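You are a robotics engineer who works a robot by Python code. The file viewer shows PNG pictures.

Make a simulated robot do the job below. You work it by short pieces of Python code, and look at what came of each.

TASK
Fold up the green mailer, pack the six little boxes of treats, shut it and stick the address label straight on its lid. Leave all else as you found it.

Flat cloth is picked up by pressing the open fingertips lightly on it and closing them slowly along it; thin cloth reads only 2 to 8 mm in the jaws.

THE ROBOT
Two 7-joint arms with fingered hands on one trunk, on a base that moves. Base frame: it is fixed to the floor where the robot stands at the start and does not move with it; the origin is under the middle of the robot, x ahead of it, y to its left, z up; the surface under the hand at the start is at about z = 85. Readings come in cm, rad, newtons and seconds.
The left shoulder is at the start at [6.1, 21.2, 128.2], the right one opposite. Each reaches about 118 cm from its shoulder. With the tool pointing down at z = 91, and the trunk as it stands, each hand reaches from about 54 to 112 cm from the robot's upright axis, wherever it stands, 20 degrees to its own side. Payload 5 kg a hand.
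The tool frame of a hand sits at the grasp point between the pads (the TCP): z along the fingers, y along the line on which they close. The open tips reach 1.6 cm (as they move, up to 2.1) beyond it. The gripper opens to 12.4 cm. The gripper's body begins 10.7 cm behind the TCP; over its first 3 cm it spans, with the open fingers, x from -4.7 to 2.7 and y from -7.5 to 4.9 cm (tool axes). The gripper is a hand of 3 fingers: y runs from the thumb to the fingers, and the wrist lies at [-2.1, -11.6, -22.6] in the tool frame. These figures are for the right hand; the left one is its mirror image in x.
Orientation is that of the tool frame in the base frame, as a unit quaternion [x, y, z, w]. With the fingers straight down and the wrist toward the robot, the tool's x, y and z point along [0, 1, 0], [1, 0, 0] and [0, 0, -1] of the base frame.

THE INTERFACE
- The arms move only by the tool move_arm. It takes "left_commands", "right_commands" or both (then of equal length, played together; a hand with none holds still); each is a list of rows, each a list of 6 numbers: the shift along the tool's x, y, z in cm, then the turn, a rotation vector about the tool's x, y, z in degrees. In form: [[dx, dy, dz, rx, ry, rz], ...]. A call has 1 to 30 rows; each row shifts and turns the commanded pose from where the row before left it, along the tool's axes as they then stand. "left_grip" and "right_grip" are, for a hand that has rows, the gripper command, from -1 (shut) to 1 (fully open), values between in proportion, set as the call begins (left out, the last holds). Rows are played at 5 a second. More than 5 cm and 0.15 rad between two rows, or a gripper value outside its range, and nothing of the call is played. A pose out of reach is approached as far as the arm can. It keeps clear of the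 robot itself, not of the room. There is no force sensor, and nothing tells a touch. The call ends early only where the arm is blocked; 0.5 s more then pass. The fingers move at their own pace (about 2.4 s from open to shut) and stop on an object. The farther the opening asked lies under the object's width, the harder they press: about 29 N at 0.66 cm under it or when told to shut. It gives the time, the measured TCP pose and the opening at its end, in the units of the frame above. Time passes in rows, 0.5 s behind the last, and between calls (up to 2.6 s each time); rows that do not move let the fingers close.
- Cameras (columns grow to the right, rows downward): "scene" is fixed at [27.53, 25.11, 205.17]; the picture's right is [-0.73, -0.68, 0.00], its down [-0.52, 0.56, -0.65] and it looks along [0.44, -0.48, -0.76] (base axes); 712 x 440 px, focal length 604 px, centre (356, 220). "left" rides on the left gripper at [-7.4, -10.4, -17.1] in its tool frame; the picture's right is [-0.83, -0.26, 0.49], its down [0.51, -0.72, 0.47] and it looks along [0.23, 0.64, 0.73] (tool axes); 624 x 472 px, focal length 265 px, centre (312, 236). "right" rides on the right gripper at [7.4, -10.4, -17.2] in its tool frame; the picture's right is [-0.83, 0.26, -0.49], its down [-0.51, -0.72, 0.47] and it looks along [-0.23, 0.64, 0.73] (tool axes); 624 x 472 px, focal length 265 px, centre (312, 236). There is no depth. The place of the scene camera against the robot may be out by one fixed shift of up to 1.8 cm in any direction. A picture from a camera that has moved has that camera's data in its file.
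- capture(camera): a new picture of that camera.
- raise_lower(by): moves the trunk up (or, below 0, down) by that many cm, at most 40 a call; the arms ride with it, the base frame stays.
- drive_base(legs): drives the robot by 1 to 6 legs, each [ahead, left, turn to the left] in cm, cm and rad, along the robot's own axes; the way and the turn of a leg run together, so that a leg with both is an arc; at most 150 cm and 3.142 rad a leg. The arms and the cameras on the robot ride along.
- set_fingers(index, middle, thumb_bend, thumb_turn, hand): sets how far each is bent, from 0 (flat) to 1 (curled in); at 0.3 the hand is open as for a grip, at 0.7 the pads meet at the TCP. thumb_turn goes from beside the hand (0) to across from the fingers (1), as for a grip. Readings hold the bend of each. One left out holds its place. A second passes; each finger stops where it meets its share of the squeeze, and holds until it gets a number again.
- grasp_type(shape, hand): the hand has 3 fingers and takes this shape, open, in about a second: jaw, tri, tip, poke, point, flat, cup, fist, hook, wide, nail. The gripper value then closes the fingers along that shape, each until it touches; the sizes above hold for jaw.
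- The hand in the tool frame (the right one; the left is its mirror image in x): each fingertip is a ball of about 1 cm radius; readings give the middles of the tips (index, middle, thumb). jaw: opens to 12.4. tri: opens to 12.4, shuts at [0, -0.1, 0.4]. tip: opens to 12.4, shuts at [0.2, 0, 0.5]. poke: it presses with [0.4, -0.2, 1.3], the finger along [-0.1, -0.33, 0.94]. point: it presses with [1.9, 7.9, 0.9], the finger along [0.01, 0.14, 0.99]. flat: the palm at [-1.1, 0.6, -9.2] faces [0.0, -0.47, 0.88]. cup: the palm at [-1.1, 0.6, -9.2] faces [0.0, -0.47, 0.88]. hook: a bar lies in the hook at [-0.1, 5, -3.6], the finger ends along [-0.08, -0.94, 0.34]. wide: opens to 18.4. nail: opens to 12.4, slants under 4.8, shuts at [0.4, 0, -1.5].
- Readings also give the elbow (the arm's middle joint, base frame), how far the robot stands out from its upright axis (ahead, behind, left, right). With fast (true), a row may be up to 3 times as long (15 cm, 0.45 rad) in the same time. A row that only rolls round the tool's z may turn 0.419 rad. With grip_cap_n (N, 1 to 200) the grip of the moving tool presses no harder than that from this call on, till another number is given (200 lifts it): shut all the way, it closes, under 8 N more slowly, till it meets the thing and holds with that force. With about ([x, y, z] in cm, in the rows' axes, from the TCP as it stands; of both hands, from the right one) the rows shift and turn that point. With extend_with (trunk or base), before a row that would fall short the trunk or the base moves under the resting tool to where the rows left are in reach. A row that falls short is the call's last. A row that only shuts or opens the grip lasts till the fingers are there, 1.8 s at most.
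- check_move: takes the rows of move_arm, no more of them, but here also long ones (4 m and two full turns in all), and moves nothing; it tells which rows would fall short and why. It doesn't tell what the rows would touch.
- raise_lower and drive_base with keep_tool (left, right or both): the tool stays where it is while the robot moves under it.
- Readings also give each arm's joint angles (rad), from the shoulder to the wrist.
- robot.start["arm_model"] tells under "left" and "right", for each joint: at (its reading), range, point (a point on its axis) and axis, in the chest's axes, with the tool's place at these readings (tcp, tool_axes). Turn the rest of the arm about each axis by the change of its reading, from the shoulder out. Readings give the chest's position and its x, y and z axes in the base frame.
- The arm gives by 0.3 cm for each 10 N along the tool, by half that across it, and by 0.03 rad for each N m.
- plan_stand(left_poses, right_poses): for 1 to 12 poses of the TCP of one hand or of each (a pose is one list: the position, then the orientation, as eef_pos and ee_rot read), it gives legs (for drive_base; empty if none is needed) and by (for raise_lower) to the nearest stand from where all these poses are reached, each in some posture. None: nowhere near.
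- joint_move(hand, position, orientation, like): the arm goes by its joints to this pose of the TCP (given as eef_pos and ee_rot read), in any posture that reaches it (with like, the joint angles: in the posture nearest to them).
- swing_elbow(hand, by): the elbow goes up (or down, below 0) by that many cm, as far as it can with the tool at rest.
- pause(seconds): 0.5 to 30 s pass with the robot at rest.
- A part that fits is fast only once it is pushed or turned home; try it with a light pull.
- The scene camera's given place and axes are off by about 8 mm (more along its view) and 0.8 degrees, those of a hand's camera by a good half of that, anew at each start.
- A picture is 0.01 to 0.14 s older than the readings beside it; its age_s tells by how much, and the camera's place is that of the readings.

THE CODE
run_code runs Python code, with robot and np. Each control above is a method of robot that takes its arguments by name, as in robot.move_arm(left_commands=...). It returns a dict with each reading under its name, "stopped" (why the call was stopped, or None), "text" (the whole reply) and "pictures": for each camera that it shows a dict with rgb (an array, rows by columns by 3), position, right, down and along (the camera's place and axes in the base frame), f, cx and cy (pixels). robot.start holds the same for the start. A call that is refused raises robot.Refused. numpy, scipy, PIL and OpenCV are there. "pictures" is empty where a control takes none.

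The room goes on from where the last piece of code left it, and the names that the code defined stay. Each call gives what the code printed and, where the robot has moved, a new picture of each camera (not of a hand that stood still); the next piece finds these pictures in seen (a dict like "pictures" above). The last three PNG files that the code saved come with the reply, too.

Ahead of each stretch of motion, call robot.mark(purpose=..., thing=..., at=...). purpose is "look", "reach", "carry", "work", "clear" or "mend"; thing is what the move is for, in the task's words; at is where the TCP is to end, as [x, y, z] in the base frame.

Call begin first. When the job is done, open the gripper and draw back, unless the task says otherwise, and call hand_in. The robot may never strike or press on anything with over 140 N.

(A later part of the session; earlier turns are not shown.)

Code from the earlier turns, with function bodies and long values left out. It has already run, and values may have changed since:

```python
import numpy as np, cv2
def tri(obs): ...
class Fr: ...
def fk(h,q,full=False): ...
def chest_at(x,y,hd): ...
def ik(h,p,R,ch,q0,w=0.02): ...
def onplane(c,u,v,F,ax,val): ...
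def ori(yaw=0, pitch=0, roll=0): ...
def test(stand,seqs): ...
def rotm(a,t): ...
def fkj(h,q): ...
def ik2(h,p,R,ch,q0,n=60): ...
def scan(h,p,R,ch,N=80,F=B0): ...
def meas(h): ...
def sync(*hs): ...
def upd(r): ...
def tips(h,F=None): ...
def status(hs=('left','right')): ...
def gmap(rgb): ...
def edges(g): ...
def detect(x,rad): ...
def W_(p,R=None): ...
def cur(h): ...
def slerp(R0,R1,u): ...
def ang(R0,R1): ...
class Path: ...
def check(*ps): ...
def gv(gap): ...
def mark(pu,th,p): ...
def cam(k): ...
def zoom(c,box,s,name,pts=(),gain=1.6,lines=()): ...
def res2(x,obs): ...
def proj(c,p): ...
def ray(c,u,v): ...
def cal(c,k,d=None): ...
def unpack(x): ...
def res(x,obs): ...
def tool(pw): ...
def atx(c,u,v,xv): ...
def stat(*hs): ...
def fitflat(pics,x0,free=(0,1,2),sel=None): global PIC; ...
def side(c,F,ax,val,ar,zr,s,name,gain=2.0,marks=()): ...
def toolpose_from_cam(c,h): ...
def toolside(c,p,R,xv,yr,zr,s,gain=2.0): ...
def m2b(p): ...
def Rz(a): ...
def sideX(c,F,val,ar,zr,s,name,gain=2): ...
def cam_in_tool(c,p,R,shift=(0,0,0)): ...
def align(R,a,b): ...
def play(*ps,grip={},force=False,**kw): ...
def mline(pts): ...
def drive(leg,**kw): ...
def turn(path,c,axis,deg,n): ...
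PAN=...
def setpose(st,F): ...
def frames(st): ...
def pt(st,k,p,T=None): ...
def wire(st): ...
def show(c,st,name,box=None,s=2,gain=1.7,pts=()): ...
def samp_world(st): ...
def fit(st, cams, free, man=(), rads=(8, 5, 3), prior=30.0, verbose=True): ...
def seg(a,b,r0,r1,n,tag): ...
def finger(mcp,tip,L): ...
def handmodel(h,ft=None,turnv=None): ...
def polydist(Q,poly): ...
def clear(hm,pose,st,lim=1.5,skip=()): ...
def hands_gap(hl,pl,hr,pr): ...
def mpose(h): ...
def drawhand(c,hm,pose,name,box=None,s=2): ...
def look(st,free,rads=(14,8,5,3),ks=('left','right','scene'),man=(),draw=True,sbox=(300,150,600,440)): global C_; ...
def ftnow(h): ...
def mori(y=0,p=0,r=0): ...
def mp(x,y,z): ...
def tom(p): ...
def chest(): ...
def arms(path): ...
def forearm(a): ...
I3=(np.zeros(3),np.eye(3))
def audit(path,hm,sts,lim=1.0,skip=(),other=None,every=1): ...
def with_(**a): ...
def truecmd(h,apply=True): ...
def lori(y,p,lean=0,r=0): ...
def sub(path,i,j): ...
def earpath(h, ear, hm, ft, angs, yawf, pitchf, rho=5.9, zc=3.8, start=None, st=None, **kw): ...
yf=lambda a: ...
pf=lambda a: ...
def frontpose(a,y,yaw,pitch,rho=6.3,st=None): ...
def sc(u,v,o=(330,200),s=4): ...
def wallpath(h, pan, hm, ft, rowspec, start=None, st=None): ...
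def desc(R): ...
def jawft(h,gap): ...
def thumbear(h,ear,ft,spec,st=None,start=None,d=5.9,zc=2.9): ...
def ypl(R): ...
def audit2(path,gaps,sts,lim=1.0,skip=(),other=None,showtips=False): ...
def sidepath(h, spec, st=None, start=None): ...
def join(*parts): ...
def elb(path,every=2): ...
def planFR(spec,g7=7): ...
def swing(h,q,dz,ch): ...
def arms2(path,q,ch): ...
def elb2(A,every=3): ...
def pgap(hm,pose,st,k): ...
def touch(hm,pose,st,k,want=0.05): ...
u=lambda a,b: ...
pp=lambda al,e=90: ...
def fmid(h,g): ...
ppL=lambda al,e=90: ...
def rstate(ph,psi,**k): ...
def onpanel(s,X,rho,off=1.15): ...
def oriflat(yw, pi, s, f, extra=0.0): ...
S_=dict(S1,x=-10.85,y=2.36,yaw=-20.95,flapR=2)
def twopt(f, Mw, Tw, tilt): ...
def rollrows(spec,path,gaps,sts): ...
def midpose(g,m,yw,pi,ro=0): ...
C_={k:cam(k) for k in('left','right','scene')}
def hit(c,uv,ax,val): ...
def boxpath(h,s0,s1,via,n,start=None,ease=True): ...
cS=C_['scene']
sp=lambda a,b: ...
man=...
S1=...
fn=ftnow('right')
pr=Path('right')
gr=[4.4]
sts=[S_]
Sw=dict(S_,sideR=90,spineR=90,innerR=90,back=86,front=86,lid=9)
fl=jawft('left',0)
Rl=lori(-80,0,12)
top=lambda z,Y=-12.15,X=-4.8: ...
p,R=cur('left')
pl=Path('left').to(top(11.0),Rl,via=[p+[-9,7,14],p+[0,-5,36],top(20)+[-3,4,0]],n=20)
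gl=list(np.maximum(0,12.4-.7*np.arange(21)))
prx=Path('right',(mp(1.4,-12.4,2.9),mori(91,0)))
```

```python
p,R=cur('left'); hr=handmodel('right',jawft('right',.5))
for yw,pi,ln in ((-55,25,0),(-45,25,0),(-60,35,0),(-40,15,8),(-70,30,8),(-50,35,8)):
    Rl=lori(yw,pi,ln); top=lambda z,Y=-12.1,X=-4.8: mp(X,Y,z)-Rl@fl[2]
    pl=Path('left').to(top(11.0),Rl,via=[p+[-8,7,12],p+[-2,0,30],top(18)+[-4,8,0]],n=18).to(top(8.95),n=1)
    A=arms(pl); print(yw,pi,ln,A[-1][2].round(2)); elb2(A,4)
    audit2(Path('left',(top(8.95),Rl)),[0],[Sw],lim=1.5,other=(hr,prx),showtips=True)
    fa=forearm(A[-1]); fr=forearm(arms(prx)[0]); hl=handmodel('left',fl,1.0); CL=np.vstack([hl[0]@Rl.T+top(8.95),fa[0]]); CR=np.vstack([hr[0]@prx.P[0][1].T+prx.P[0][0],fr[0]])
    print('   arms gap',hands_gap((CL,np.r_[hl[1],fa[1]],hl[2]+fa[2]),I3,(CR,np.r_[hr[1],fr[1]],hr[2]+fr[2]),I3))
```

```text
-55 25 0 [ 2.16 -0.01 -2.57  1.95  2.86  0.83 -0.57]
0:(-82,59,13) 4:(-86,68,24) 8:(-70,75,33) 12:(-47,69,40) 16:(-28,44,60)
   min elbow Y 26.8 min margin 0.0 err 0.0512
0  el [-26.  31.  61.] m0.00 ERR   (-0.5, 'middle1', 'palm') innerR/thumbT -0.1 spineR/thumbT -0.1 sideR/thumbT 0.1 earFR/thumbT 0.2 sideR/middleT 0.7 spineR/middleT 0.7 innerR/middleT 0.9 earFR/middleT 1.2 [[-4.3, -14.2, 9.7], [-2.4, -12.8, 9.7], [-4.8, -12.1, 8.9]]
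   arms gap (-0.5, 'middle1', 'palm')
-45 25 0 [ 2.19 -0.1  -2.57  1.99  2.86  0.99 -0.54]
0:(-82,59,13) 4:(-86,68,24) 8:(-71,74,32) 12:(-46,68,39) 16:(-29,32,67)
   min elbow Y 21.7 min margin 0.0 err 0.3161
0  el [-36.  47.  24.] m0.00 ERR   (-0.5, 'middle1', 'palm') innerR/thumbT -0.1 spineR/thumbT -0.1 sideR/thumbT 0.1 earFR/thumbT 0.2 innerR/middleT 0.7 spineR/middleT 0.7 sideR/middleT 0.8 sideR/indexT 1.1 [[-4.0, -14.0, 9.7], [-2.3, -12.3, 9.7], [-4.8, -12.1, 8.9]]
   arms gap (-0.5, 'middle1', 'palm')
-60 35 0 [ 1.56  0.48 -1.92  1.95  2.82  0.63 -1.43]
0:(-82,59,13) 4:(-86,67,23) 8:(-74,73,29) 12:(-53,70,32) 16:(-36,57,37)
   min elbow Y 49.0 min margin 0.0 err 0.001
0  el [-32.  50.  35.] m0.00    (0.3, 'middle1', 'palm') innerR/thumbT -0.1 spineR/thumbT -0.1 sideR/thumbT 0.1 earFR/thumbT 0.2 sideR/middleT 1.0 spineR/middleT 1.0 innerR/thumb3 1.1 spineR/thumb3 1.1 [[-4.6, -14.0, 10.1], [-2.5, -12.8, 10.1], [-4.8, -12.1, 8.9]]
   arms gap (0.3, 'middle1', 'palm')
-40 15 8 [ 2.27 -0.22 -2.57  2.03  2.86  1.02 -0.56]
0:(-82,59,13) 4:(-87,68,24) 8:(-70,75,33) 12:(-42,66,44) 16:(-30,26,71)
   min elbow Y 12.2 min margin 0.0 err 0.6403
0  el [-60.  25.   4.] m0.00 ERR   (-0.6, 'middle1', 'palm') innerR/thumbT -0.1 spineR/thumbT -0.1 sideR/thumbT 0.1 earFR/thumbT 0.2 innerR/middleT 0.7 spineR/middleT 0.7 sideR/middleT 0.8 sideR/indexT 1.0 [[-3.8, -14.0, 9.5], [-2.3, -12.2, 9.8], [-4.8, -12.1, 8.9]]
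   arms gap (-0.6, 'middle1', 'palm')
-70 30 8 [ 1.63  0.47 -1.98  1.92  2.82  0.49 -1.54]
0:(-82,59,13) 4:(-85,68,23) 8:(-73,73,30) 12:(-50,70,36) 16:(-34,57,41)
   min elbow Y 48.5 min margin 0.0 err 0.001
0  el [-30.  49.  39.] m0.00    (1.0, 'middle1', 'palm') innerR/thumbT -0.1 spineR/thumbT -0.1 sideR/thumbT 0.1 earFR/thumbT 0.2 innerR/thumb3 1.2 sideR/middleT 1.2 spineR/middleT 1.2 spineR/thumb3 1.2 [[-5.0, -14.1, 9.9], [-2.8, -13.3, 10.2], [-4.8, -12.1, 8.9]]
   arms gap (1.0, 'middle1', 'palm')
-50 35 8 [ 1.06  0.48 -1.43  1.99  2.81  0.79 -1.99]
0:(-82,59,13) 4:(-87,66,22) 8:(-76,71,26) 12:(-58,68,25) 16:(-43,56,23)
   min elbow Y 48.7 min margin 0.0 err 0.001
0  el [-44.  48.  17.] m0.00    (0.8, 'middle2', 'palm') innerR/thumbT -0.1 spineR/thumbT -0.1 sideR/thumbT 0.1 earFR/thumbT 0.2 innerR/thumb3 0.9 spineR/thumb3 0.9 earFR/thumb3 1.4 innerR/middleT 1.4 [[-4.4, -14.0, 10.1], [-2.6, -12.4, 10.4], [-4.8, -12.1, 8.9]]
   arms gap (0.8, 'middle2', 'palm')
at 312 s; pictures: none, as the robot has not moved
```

```python
def armgap(pl_,gl_,pr_,gr_):
    AL=arms(pl_); AR=arms(pr_); out=[]
    for i in range(max(len(AL),len(AR))):
        S=[]
        for pth,A,g in ((pl_,AL,gl_),(pr_,AR,gr_)):
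            j=min(i,len(A)-1); hm_=handmodel(pth.h,jawft(pth.h,g[min(j,len(g)-1)]),1.0); fa=forearm(A[j])
            S.append((np.vstack([hm_[0]@pth.P[j][1].T+pth.P[j][0],fa[0]]),np.r_[hm_[1],fa[1]],hm_[2]+fa[2]))
        out.append(hands_gap(S[0],I3,S[1],I3))
    return out
p,R=cur('left')
for yw,pi,ln in ((-80,5,14),(-70,10,14),(-60,10,16),(-70,20,14),(-80,20,14)):
    Rl=lori(yw,pi,ln); k=0 if pi<15 else 2; top=lambda z,Y=-12.1,X=-4.8: mp(X,Y,z)-Rl@fl[k]
    pl=Path('left').to(np.array([-27,26,12.]),mori(-55,5),via=[p+[-8,7,10]],n=9).to(top(11.0),Rl,via=[np.array([-24,15,17.]),top(17)+[-3,4,0]],n=11).to(top(8.95),n=1)
    A=arms(pl); print(yw,pi,ln,A[9][2].round(2),A[-1][2].round(2)); elb2(A,4)
    print('  ',clear(handmodel('left',fl,1.0),pl.P[-1],Sw,1.5),tom(fl@Rl.T+top(8.95)).round(1).tolist(),armgap(pl,[0],prx,[.5])[-3:])
```

```text
-80 5 14 [ 2.59  0.87 -2.57  2.48  2.86  0.41 -1.39] [ 2.27 -0.06 -2.57  1.88  2.86  0.39 -0.9 ]
0:(-82,59,13) 4:(-79,74,33) 8:(-55,73,62) 12:(-38,53,74) 16:(-33,36,76) 20:(-30,25,70)
   min elbow Y 25.3 min margin 0.0 err 0.8576
   innerR/indexT -0.1 spineR/indexT -0.1 sideR/indexT 0.1 earFR/indexT 0.3 innerR/middleT 0.5 spineR/middleT 0.5 sideR/index3 0.8 sideR/middleT 0.8 [[-4.8, -12.1, 8.9], [-2.5, -11.7, 9.5], [-4.4, -9.9, 9.0]] [(1.3, 'middle3', 'palm'), (0.6, 'middle2', 'palm'), (0.9, 'middle1', 'palm')]
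-70 10 14 [ 2.59  0.87 -2.57  2.48  2.86  0.41 -1.39] [ 2.25 -0.06 -2.57  1.95  2.86  0.63 -0.82]
0:(-82,59,13) 4:(-79,74,33) 8:(-55,73,62) 12:(-39,54,73) 16:(-33,37,75) 20:(-30,25,69)
   min elbow Y 24.8 min margin 0.0 err 0.8576
   innerR/indexT -0.1 spineR/indexT -0.1 sideR/indexT 0.1 earFR/indexT 0.3 innerR/middleT 0.6 spineR/middleT 0.6 innerR/index3 0.9 sideR/index3 0.9 [[-4.8, -12.1, 8.9], [-2.6, -11.3, 9.5], [-4.7, -9.9, 8.7]] [(1.4, 'middle3', 'palm'), (0.5, 'middle2', 'palm'), (0.8, 'middle1', 'palm')]
-60 10 16 [ 2.59  0.87 -2.57  2.48  2.86  0.41 -1.39] [ 2.29 -0.17 -2.57  2.01  2.86  0.85 -0.71]
0:(-82,59,13) 4:(-79,74,33) 8:(-55,73,62) 12:(-38,54,73) 16:(-33,33,76) 20:(-32,18,71)
   min elbow Y 18.4 min margin 0.0 err 0.8576
   innerR/indexT -0.1 spineR/indexT -0.1 sideR/indexT 0.1 earFR/indexT 0.3 innerR/middleT 0.8 spineR/middleT 0.8 innerR/index3 0.9 sideR/index3 0.9 [[-4.8, -12.1, 8.9], [-2.8, -10.9, 9.5], [-5.1, -9.9, 8.6]] [(1.6, 'middle3', 'palm'), (0.5, 'middle2', 'palm'), (0.8, 'middle1', 'palm')]
-70 20 14 [ 2.59  0.87 -2.57  2.48  2.86  0.41 -1.39] [ 2.1   0.1  -2.48  1.94  2.77  0.71 -0.95]
0:(-82,59,13) 4:(-79,74,33) 8:(-55,73,62) 12:(-39,56,70) 16:(-31,43,70) 20:(-27,33,62)
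   min elbow Y 32.4 min margin 0.0 err 0.8576
   innerR/thumbT -0.1 spineR/thumbT -0.1 sideR/thumbT 0.1 earFR/thumbT 0.2 sideR/indexT 1.1 spineR/indexT 1.1 sideR/middleT 1.2 spineR/middleT 1.2 [[-5.0, -14.3, 9.5], [-2.8, -13.4, 10.1], [-4.8, -12.1, 8.9]] [(1.5, 'middleT', 'palm'), (1.0, 'middle2', 'palm'), (1.3, 'middle1', 'palm')]
-80 20 14 [ 2.59  0.87 -2.57  2.48  2.86  0.41 -1.39] [ 2.03  0.21 -2.38  1.89  2.68  0.47 -1.1 ]
0:(-82,59,13) 4:(-79,74,33) 8:(-55,73,62) 12:(-39,57,70) 16:(-32,46,68) 20:(-27,38,59)
   min elbow Y 37.4 min margin 0.0 err 0.8576
   innerR/thumbT -0.1 spineR/thumbT -0.1 sideR/thumbT 0.1 earFR/thumbT 0.2 sideR/indexT 1.0 spineR/indexT 1.0 sideR/middleT 1.2 spineR/middleT 1.2 [[-5.4, -14.2, 9.4], [-3.1, -13.8, 10.0], [-4.8, -12.1, 8.9]] [(1.8, 'middleT', 'palm'), (1.4, 'middle2', 'palm'), (1.8, 'middle1', 'palm')]
at 312 s; pictures: none, as the robot has not moved
```

```python
def mindist(path,gaps,sts,A=None,skip=(),extra=()):
    A=A or arms(path); out=[]; cache={}
    for i,(p,R) in enumerate(path.P):
        s=sts[min(i,len(sts)-1)]; g=round(float(gaps[min(i,len(gaps)-1)]),1)
        if g not in cache: cache[g]=handmodel(path.h,jawft(path.h,g),1.0)
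        hm_=cache[g]; fa=forearm(A[i]); CC=np.vstack([hm_[0]@R.T+p,fa[0]]); rr=np.r_[hm_[1],fa[1]]; T=frames(s)
        dx=-17.8-CC[:,0]; d=(np.where(dx>0,np.where(CC[:,2]>0,np.hypot(dx,CC[:,2]),dx),CC[:,2])-rr).min()
        for k in PAN:
            if k not in skip: d=min(d,(polydist((CC-T[k][1])@T[k][0],PAN[k][3])-rr-.12).min())
        out.append(d)
    return np.array(out)
qe=np.array([1.32,0.6,-1.31,1.41,1.79,-1.05,-1.42])
for yw,pi,ln in ((-90,0,14),(-80,5,14),(-70,10,14),(-90,20,14),(-100,25,14),(-50,0,14)):
    Rl=lori(yw,pi,ln); k=0 if pi<15 else 2; tp=mp(-4.8,-12.1,8.95)-Rl@fl[k]
    A=arms2(Path('left',(np.array([-4,13,3.4]),Rz(-20.95)@rotm([0,-1,0],np.radians(13))@ori(-90,2))).to(tp,Rl),qe,chest()); print(yw,pi,ln,A[-1][0].round(0),A[-1][2].round(2),round(A[-1][4],2))
```

```text
-90 0 14 [-31.  44.  32.] [ 1.4   0.38 -1.47  1.81  0.97 -0.96 -0.04] 0.7
-80 5 14 [-34.  46.  28.] [ 1.29  0.42 -1.4   1.88  0.76 -0.92  0.15] 0.63
-70 10 14 [-37.  47.  23.] [ 1.14  0.44 -1.3   1.95  0.51 -0.93  0.32] 0.57
-90 20 14 [-36.  48.  26.] [ 1.22  0.46 -1.35  1.83  1.02 -0.62 -0.26] 0.68
-100 25 14 [-35.  48.  27.] [ 1.24  0.47 -1.36  1.75  1.46 -0.59 -0.73] 0.76
-50 0 14 [-36.  42.  22.] [ 1.16  0.33 -1.32  1.95  0.33 -1.29  0.7 ] 0.56
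at 312 s; pictures: none, as the robot has not moved
```

```python
p,R=cur('left'); res=[]
Rl=lori(-92,18,14); top=lambda z,Y=-12.1,X=-4.8: mp(X,Y,z)-Rl@fl[2]
for wy,wp,wl in ((-100,25,14),(-115,25,14),(-110,15,10),(-110,35,14),(-120,30,20)):
  for W in ((-19,16,13),(-20,10,13)):
    W=np.array(W,float)
    pl=Path('left').to(W,lori(wy,wp,wl),via=[p+[-6,6,9],W+[-4,14,0]],n=12).to(top(11.0),Rl,via=[top(14)+[-1,5,0]],n=7)
    gl=list(np.maximum(0,12.4-.7*np.arange(21))); A=arms(pl); d=mindist(pl,gl,[Sw],A)
    print(wy,wp,wl,W,A[-1][0].round(0),A[-1][2].round(2),'margin %.2f'%min(a[4] for a in A),'maxz %.0f'%max(a[0][2] for a in A),'d %.1f'%d[:-1].min(),np.abs(np.array(pl.rows())[:,3:]).max().round(1))
```

```text
-100 25 14 [-19.  16.  13.] [-38.  45.  21.] [ 1.08  0.39 -1.12  1.84  1.04 -0.86 -0.41] margin 0.24 maxz 28 d 2.2 3.5
-100 25 14 [-20.  10.  13.] [-38.  46.  22.] [ 1.11  0.41 -1.16  1.84  1.04 -0.83 -0.39] margin 0.24 maxz 28 d 2.2 3.5
-115 25 14 [-19.  16.  13.] [-39.  45.  19.] [ 1.04  0.38 -1.07  1.84  1.02 -0.89 -0.44] margin 0.24 maxz 27 d 2.2 4.5
-115 25 14 [-20.  10.  13.] [-39.  45.  20.] [ 1.06  0.39 -1.1   1.84  1.03 -0.87 -0.42] margin 0.24 maxz 26 d 2.2 4.5
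-110 15 10 [-19.  16.  13.] [-39.  45.  19.] [ 1.04  0.38 -1.08  1.84  1.02 -0.89 -0.44] margin 0.24 maxz 30 d 2.2 4.2
-110 15 10 [-20.  10.  13.] [-39.  45.  20.] [ 1.07  0.39 -1.11  1.84  1.03 -0.87 -0.42] margin 0.24 maxz 29 d 2.2 4.2
-110 35 14 [-19.  16.  13.] [-38.  45.  20.] [ 1.07  0.39 -1.12  1.84  1.03 -0.86 -0.41] margin 0.24 maxz 25 d 2.2 3.9
-110 35 14 [-20.  10.  13.] [-38.  46.  21.] [ 1.1   0.4  -1.14  1.84  1.04 -0.84 -0.4 ] margin 0.24 maxz 24 d 2.1 3.9
-120 30 20 [-19.  16.  13.] [-40.  44.  19.] [ 1.02  0.37 -1.05  1.84  1.02 -0.91 -0.45] margin 0.24 maxz 26 d 2.2 5.0
-120 30 20 [-20.  10.  13.] [-39.  45.  19.] [ 1.04  0.38 -1.08  1.84  1.03 -0.89 -0.44] margin 0.24 maxz 25 d 2.2 5.0
at 312 s; pictures: none, as the robot has not moved
```

```python
Rl=lori(-92,15,14); top=lambda z,Y=-11.95,X=-4.8: mp(X,Y,z)-Rl@fl[2]
p,R=cur('left'); W=np.array([-19,16,13.])
pl=Path('left').to(W,lori(-100,25,14),via=[p+[-6,6,9],W+[-4,14,0]],n=10).to(top(11.0),Rl,via=[top(14)+[-1,5,0]],n=7)
print(np.linalg.norm(np.array(pl.rows())[:,:3],axis=1).round(1)); print(mindist(pl,gl,[Sw]).round(1))
pr=Path('right')
for X,Y,z in [(-.6,-11.8,8.4),(-.2,-11.9,7.4),(.3,-11.7,6.3),(.8,-11.3,5.3),(1.2,-11.1,4.4),(1.4,-11.1,3.8)]: pr.P.append((mp(X,Y,z),mori(91,0)))
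mark('mend','right inner wall of the green mailer (its tabs had not clicked in)',pr.P[-1][0])
play(sub(pl,0,3),sub(pr,0,3),grip={'left':-1}); stat('right')
p,R=mpose('right'); dz=(p-cur('right')[0])[2]
if dz<0.3:
    play(sub(pl,3,7),sub(pr,3,6)); stat('right'); print(tom(tips('right')).round(2))
S1=look(rstate(87,146,back=85,front=85,lid=5),['x','y','yaw','front','back','lid','sideR','innerR'],rads=(8,5,3),sbox=(400,210,540,350))
```

```text
[3.6 3.6 3.6 3.6 3.6 3.7 3.7 3.7 3.7 3.7 4.  4.  4.  4.  4.  4.  4. ]
[2.2 2.3 3.6 5.2 7.2 5.8 5.3 6.5 6.4 5.3 4.2 3.  5.1 5.3 5.2 5.  3.7 1.8]
right tcp [-11.03  -9.53   6.34] dev [-0.01  0.01  0.04] rot dev [ 0.13 -0.1   0.32] gap 4.91 [0.54, 0.54, 0.54, 1.0]
   tips [[-12.46, -6.23, 5.95], [-9.94, -5.79, 5.91], [-10.41, -13.09, 5.94]] elbow [-47. -37.  18.] q [ 0.87  0.59 -0.53  1.58  1.41 -1.63 -1.17]
right tcp [-9.89 -8.92  3.64] dev [ 0.12 -0.12 -0.16] rot dev [ 0.13 -0.1   0.32] gap 4.93 [0.54, 0.54, 0.54, 1.0]
   tips [[-11.32, -5.62, 3.25], [-8.95, -5.17, 3.12], [-9.27, -12.47, 3.24]] elbow [-46. -36.  18.] q [ 0.87  0.56 -0.55  1.52  1.39 -1.6  -1.2 ]
[[  0.55  -7.77   3.25]
 [  2.96  -7.66   3.12]
 [  1.62 -14.84   3.24]]
253 pts, med res 0.47; x -12.36(0.0), y 1.83(0.0), yaw 9.57(0.1), front 78.72(0.5), back 89.36(0.7), lid -3.40(0.9), sideR 82.11(0.6), innerR 109.57(24.7)
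at 317 s; pictures: scene, right, left, a.png, b.png, c.png
```

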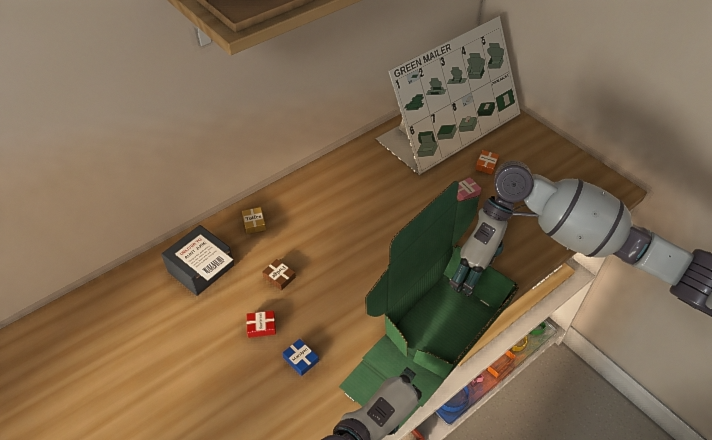

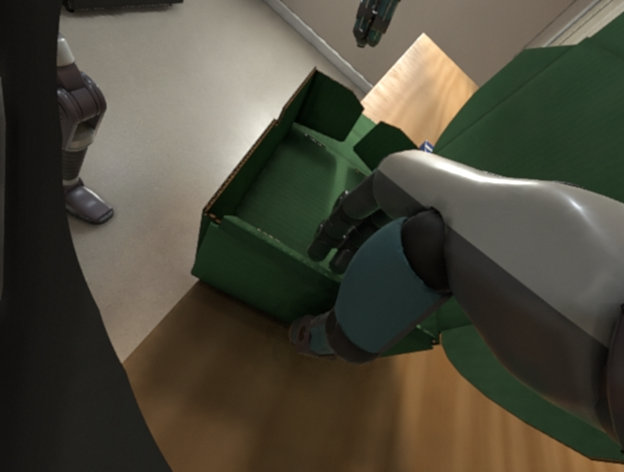

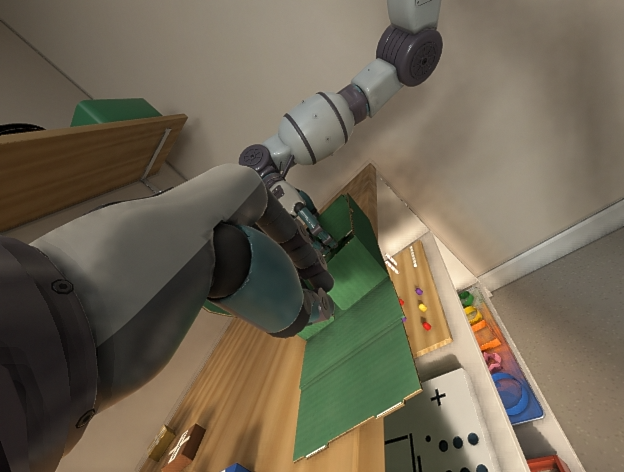

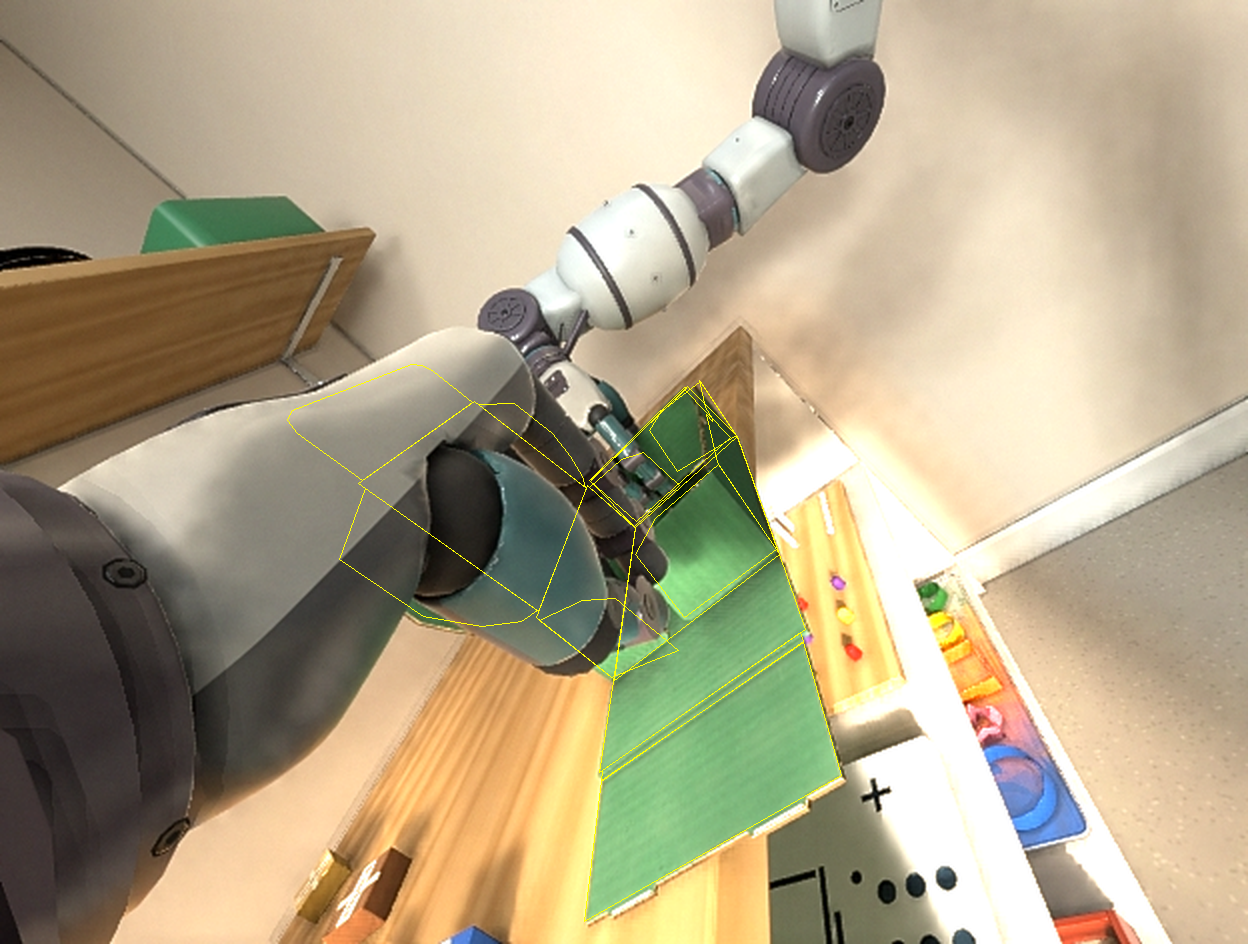

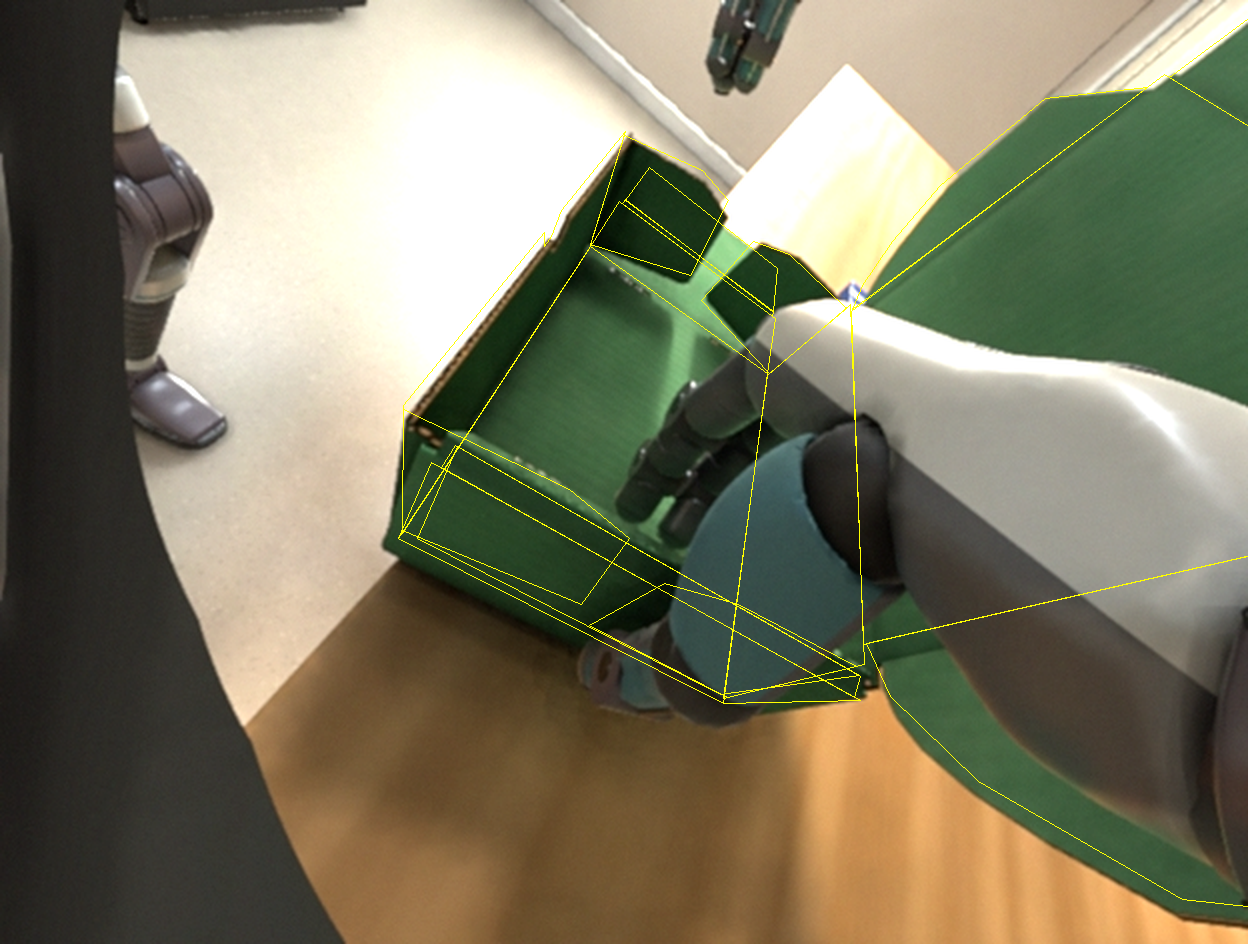

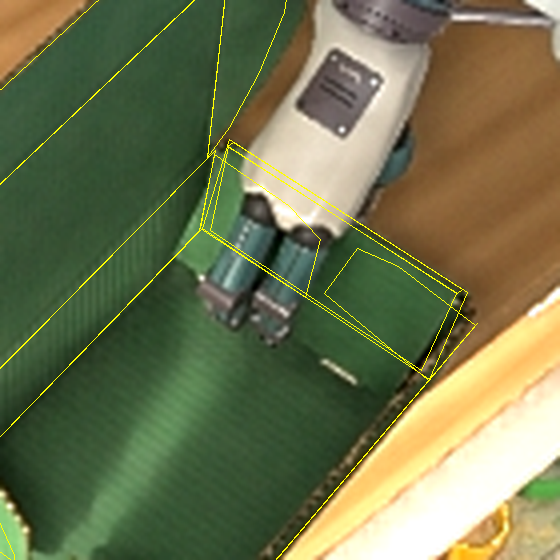

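```python
r=upd(robot.set_fingers(index=.74,middle=.74,thumb_bend=.62,hand='right')); stat('right'); print(tom(tips('right')).round(2))
C_={k:cam(k) for k in('left','right','scene')}
zoom(C_['right'],(170,150,400,360),5,'b.png',gain=2.5); zoom(C_['scene'],(430,230,530,330),10,'c.png',gain=2.5)
```

```text
right tcp [-9.89 -8.93  3.6 ] dev [ 0.12 -0.13 -0.2 ] rot dev [0.   0.   0.32] gap 1.41 [0.72, 0.72, 0.63, 1.0]
   tips [[-10.88, -8.37, 3.62], [-8.49, -8.05, 3.67], [-9.73, -10.83, 3.3]] elbow [-46. -36.  18.] q [ 0.87  0.56 -0.55  1.52  1.39 -1.6  -1.2 ]
[[  0.61 -10.56   3.62]
 [  3.02 -10.58   3.67]
 [  1.4  -13.15   3.3 ]]
at 318 s; pictures: scene, right, b.png, c.png
```

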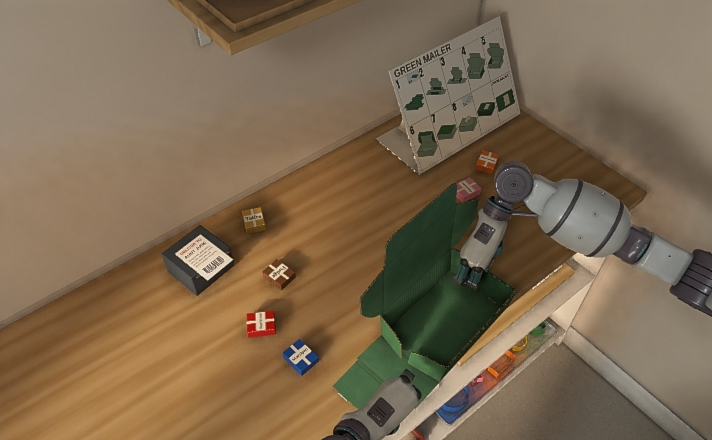

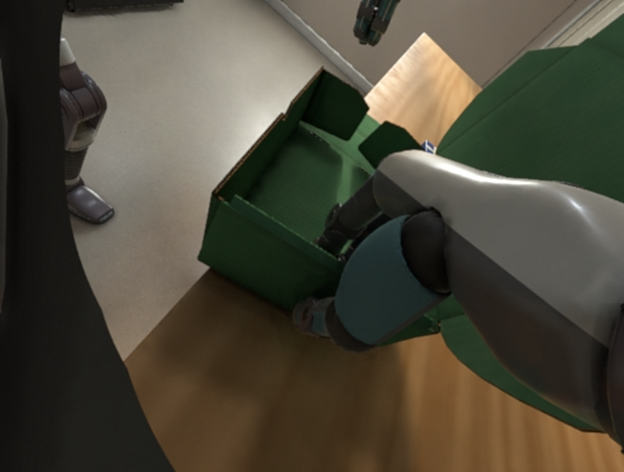

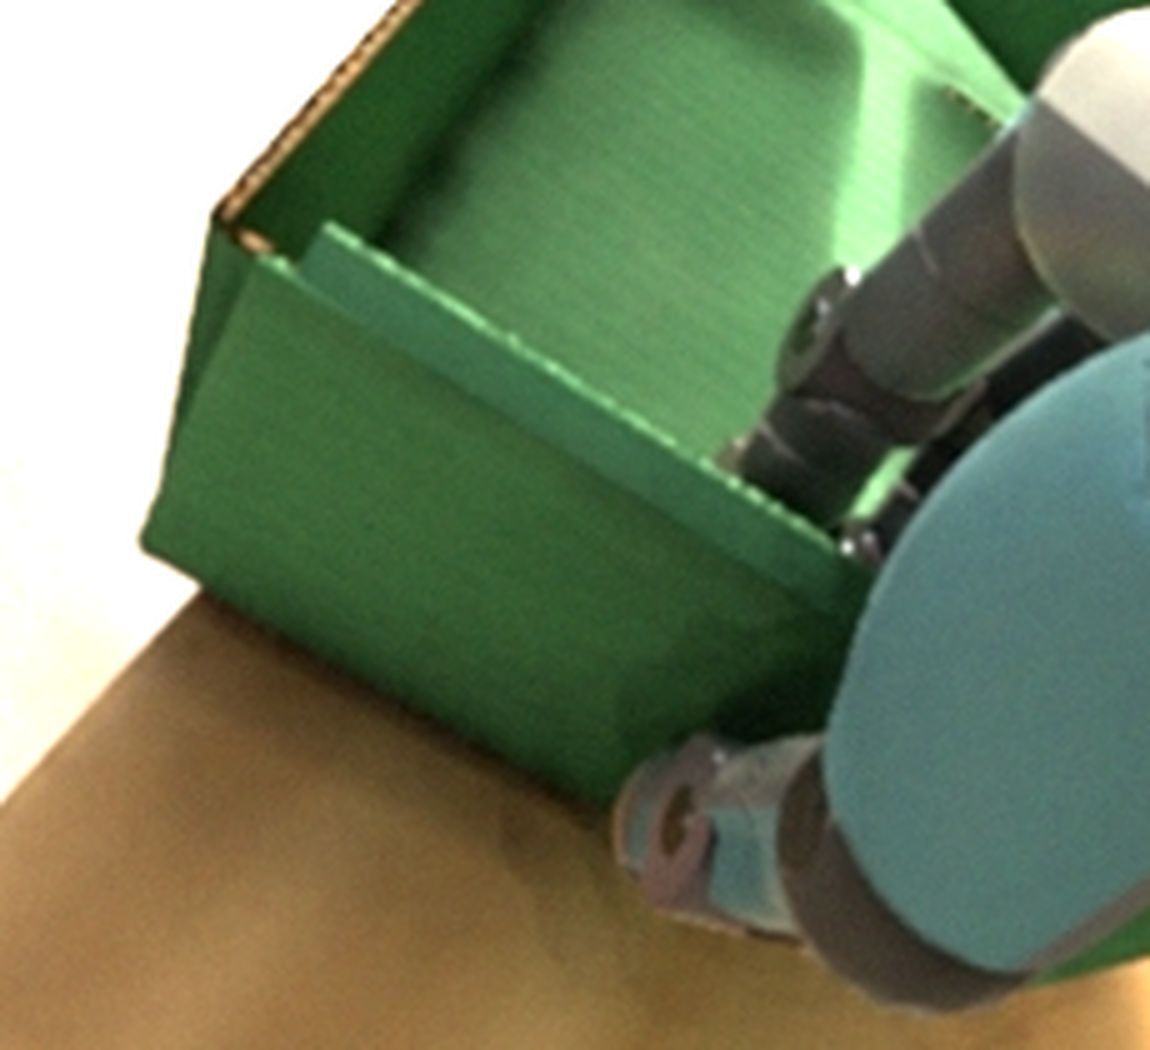

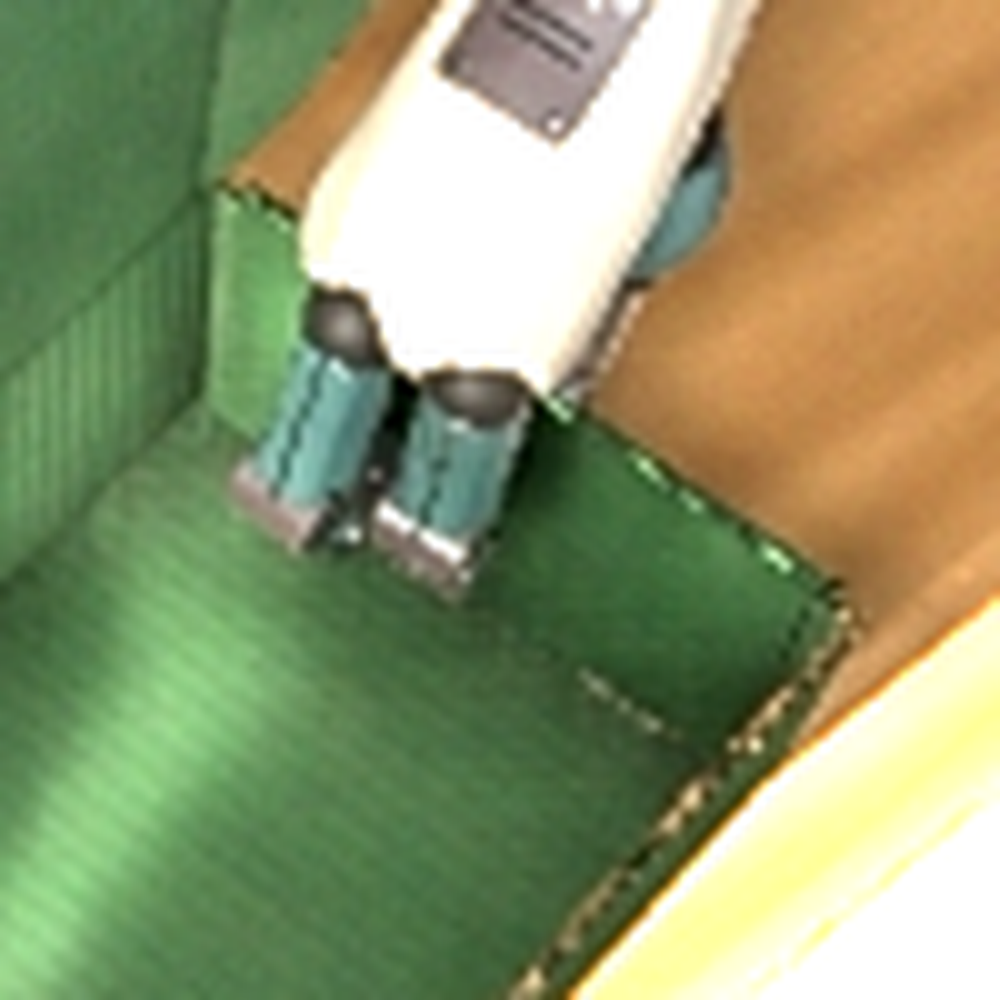

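```python
S1=look(dict(Sw,x=-12.8,y=2.5,yaw=8.3,back=85,front=84,lid=2),['x','y','yaw','front','back','lid','sideR'],rads=(8,5,3),draw=False)
S_.update(S1); Rm=Rz(S_['yaw']); print(tom(tips('right')).round(2),tom(cur('right')[0]))
Rl=lori(-92,15,14); top=lambda z,Y=-11.95,X=-4.8: mp(X,Y,z)-Rl@fl[2]
pl2=sub(pl,7,10).to(top(10.3),Rl,via=[top(14)+[-1,5,0]],n=7)
prx=Path('right'); print(mindist(pl2,[0],[S_]).round(1),armgap(pl2,[0],prx,[.6])[-3:])
mark('mend','top of the right wall of the green mailer',pl2.P[-1][0])
play(pl2); stat(); print(tom(tips('left')).round(2))
S1=look(S_,['x','y','yaw','front','back','lid','sideR'],rads=(5,3),sbox=(400,210,540,350))
```

```text
250 pts, med res 0.44; x -12.15(0.0), y 2.37(0.0), yaw 8.28(0.1), front 79.61(0.5), back 85.39(0.5), lid 2.53(0.7), sideR 88.97(0.5)
[[ -0.29 -10.81   3.62]
 [  2.12 -10.84   3.67]
 [  0.49 -13.4    3.3 ]] [  0.5  -11.35   3.8 ]
[8.5 6.6 4.5 3.1 4.  5.4 5.4 5.4 5.1 3.4 1.1] [(0.7, 'middleT', 'index1'), (0.9, 'middle2', 'palm'), (1.6, 'middle1', 'palm')]
left tcp [-15.14 -11.04  10.79] dev [ 0.09  0.08 -0.15] rot dev [-0.29 -0.08 -0.13] gap 0.0 [0.71, 0.72, 0.71, 1.0]
   tips [[-15.78, -11.87, 10.26], [-13.57, -11.05, 10.89], [-15.0, -10.69, 10.54]] elbow [-41.  42.  17.] q [ 0.98  0.33 -0.99  1.81  0.98 -1.   -0.49]
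right tcp [-9.91 -8.93  3.66] dev [ 0.1  -0.13 -0.14] rot dev [0.   0.   0.32] gap 1.61 [0.74, 0.75, 0.7, 1.0]
   tips [[-10.84, -8.99, 3.96], [-8.59, -9.0, 4.36], [-9.41, -11.58, 3.06]] elbow [-46. -36.  18.] q [ 0.87  0.56 -0.55  1.52  1.39 -1.6  -1.2 ]
[[ -5.65 -13.56  10.26]
 [ -3.34 -13.08  10.89]
 [ -4.7  -12.51  10.54]]
69 pts, med res 0.72; x -12.06(0.1), y 2.27(0.0), yaw 8.48(0.3), front 83.02(0.4), back 85.20(1.9), lid 1.33(2.6), sideR 90.11(0.5)
at 323 s; pictures: scene, left, a.png, b.png, c.png
```

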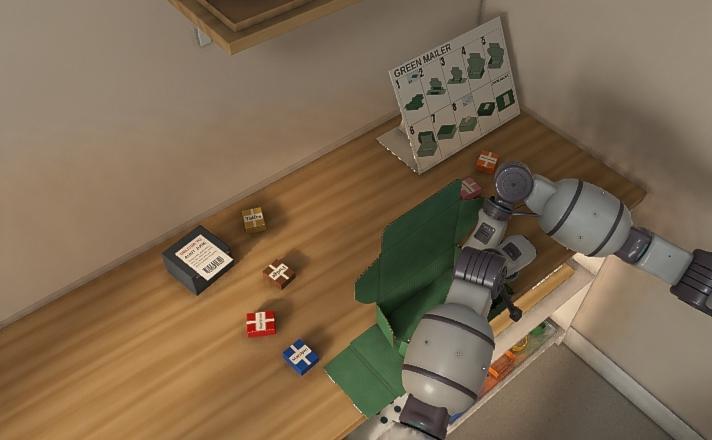

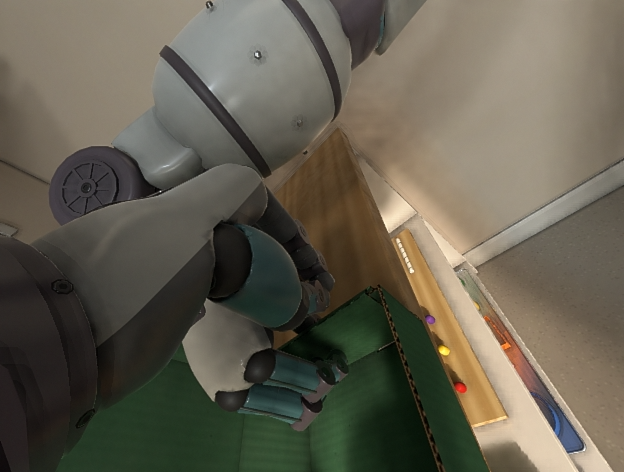

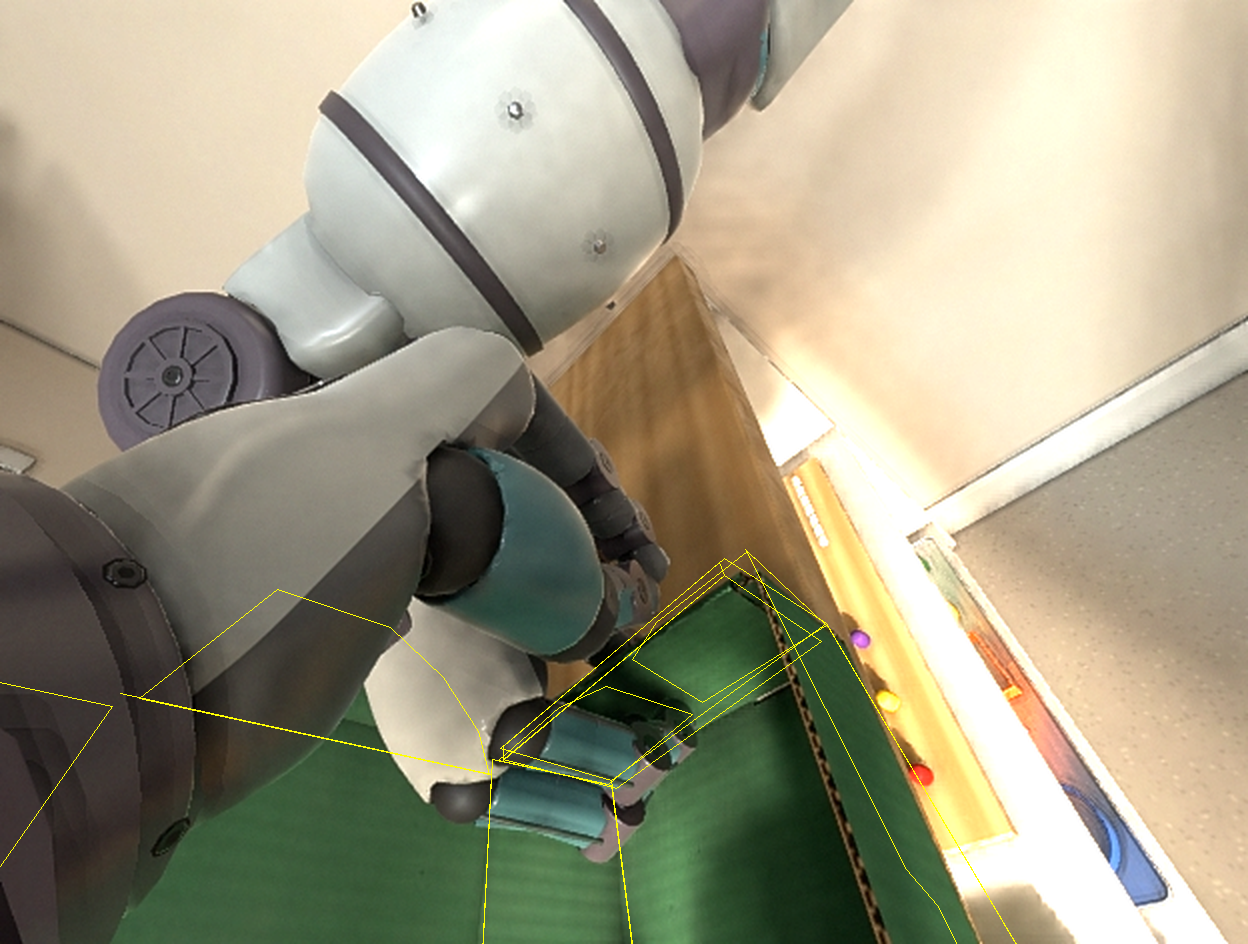

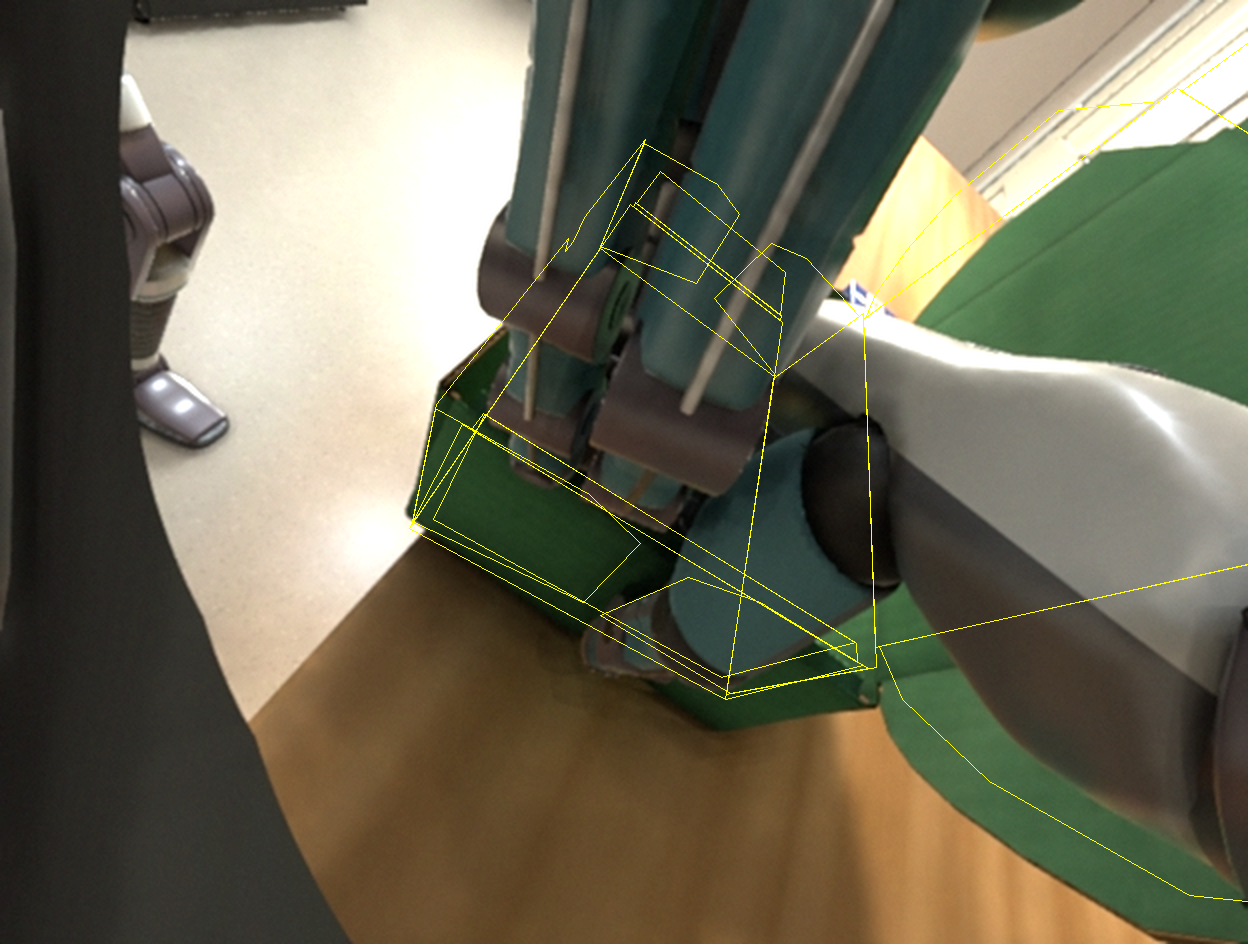

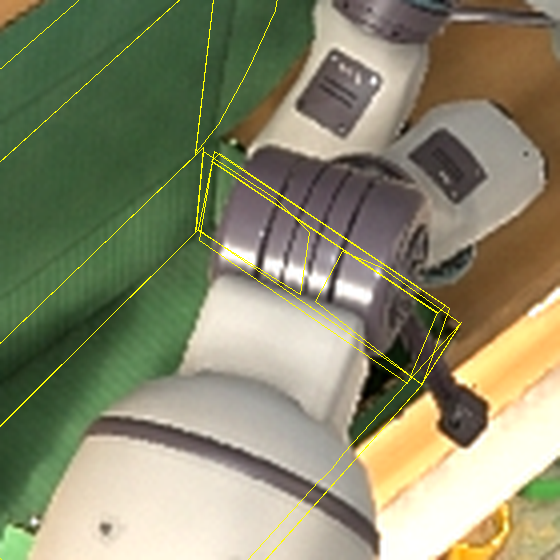

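```python
pr=Path('right').to(mp(0.5,-12.1,3.5),mori(91,0),n=2).wait(1)
mark('mend','right inner wall of the green mailer',pr.P[-1][0])
play(pr,grip={'right':-1},grip_cap_n=18); stat(); print(tom(tips('right')).round(2),tom(tips('left')).round(2))
C_={k:cam(k) for k in('left','right','scene')}
zoom(C_['left'],(270,250,440,420),7,'a.png',gain=3); zoom(C_['right'],(170,150,470,400),4,'b.png',gain=3); zoom(C_['scene'],(310,160,560,440),4,'c.png',gain=1.8)
```

```text
left tcp [-15.12 -11.05  10.78] dev [ 0.11  0.07 -0.16] rot dev [-0.29 -0.08 -0.13] gap 0.0 [0.71, 0.72, 0.71, 1.0]
   tips [[-15.76, -11.88, 10.25], [-13.55, -11.06, 10.88], [-14.97, -10.7, 10.53]] elbow [-41.  42.  17.] q [ 0.98  0.33 -0.99  1.81  0.98 -1.   -0.49]
right tcp [-9.66 -9.45  3.46] dev [ 0.25  0.09 -0.04] rot dev [0.11 0.02 0.03] gap 0.66 [0.68, 0.69, 0.7, 1.0]
   tips [[-10.67, -8.28, 2.98], [-8.25, -8.02, 3.0], [-9.51, -10.53, 3.19]] elbow [-46. -37.  18.] q [ 0.87  0.57 -0.55  1.51  1.39 -1.6  -1.22]
[[ -0.07 -10.74   2.98]
 [  2.36 -10.84   3.  ]
 [  0.75 -13.14   3.19]] [[ -5.63 -13.57  10.25]
 [ -3.32 -13.09  10.88]
 [ -4.68 -12.52  10.53]]
at 327 s; pictures: scene, right, a.png, b.png, c.png
```

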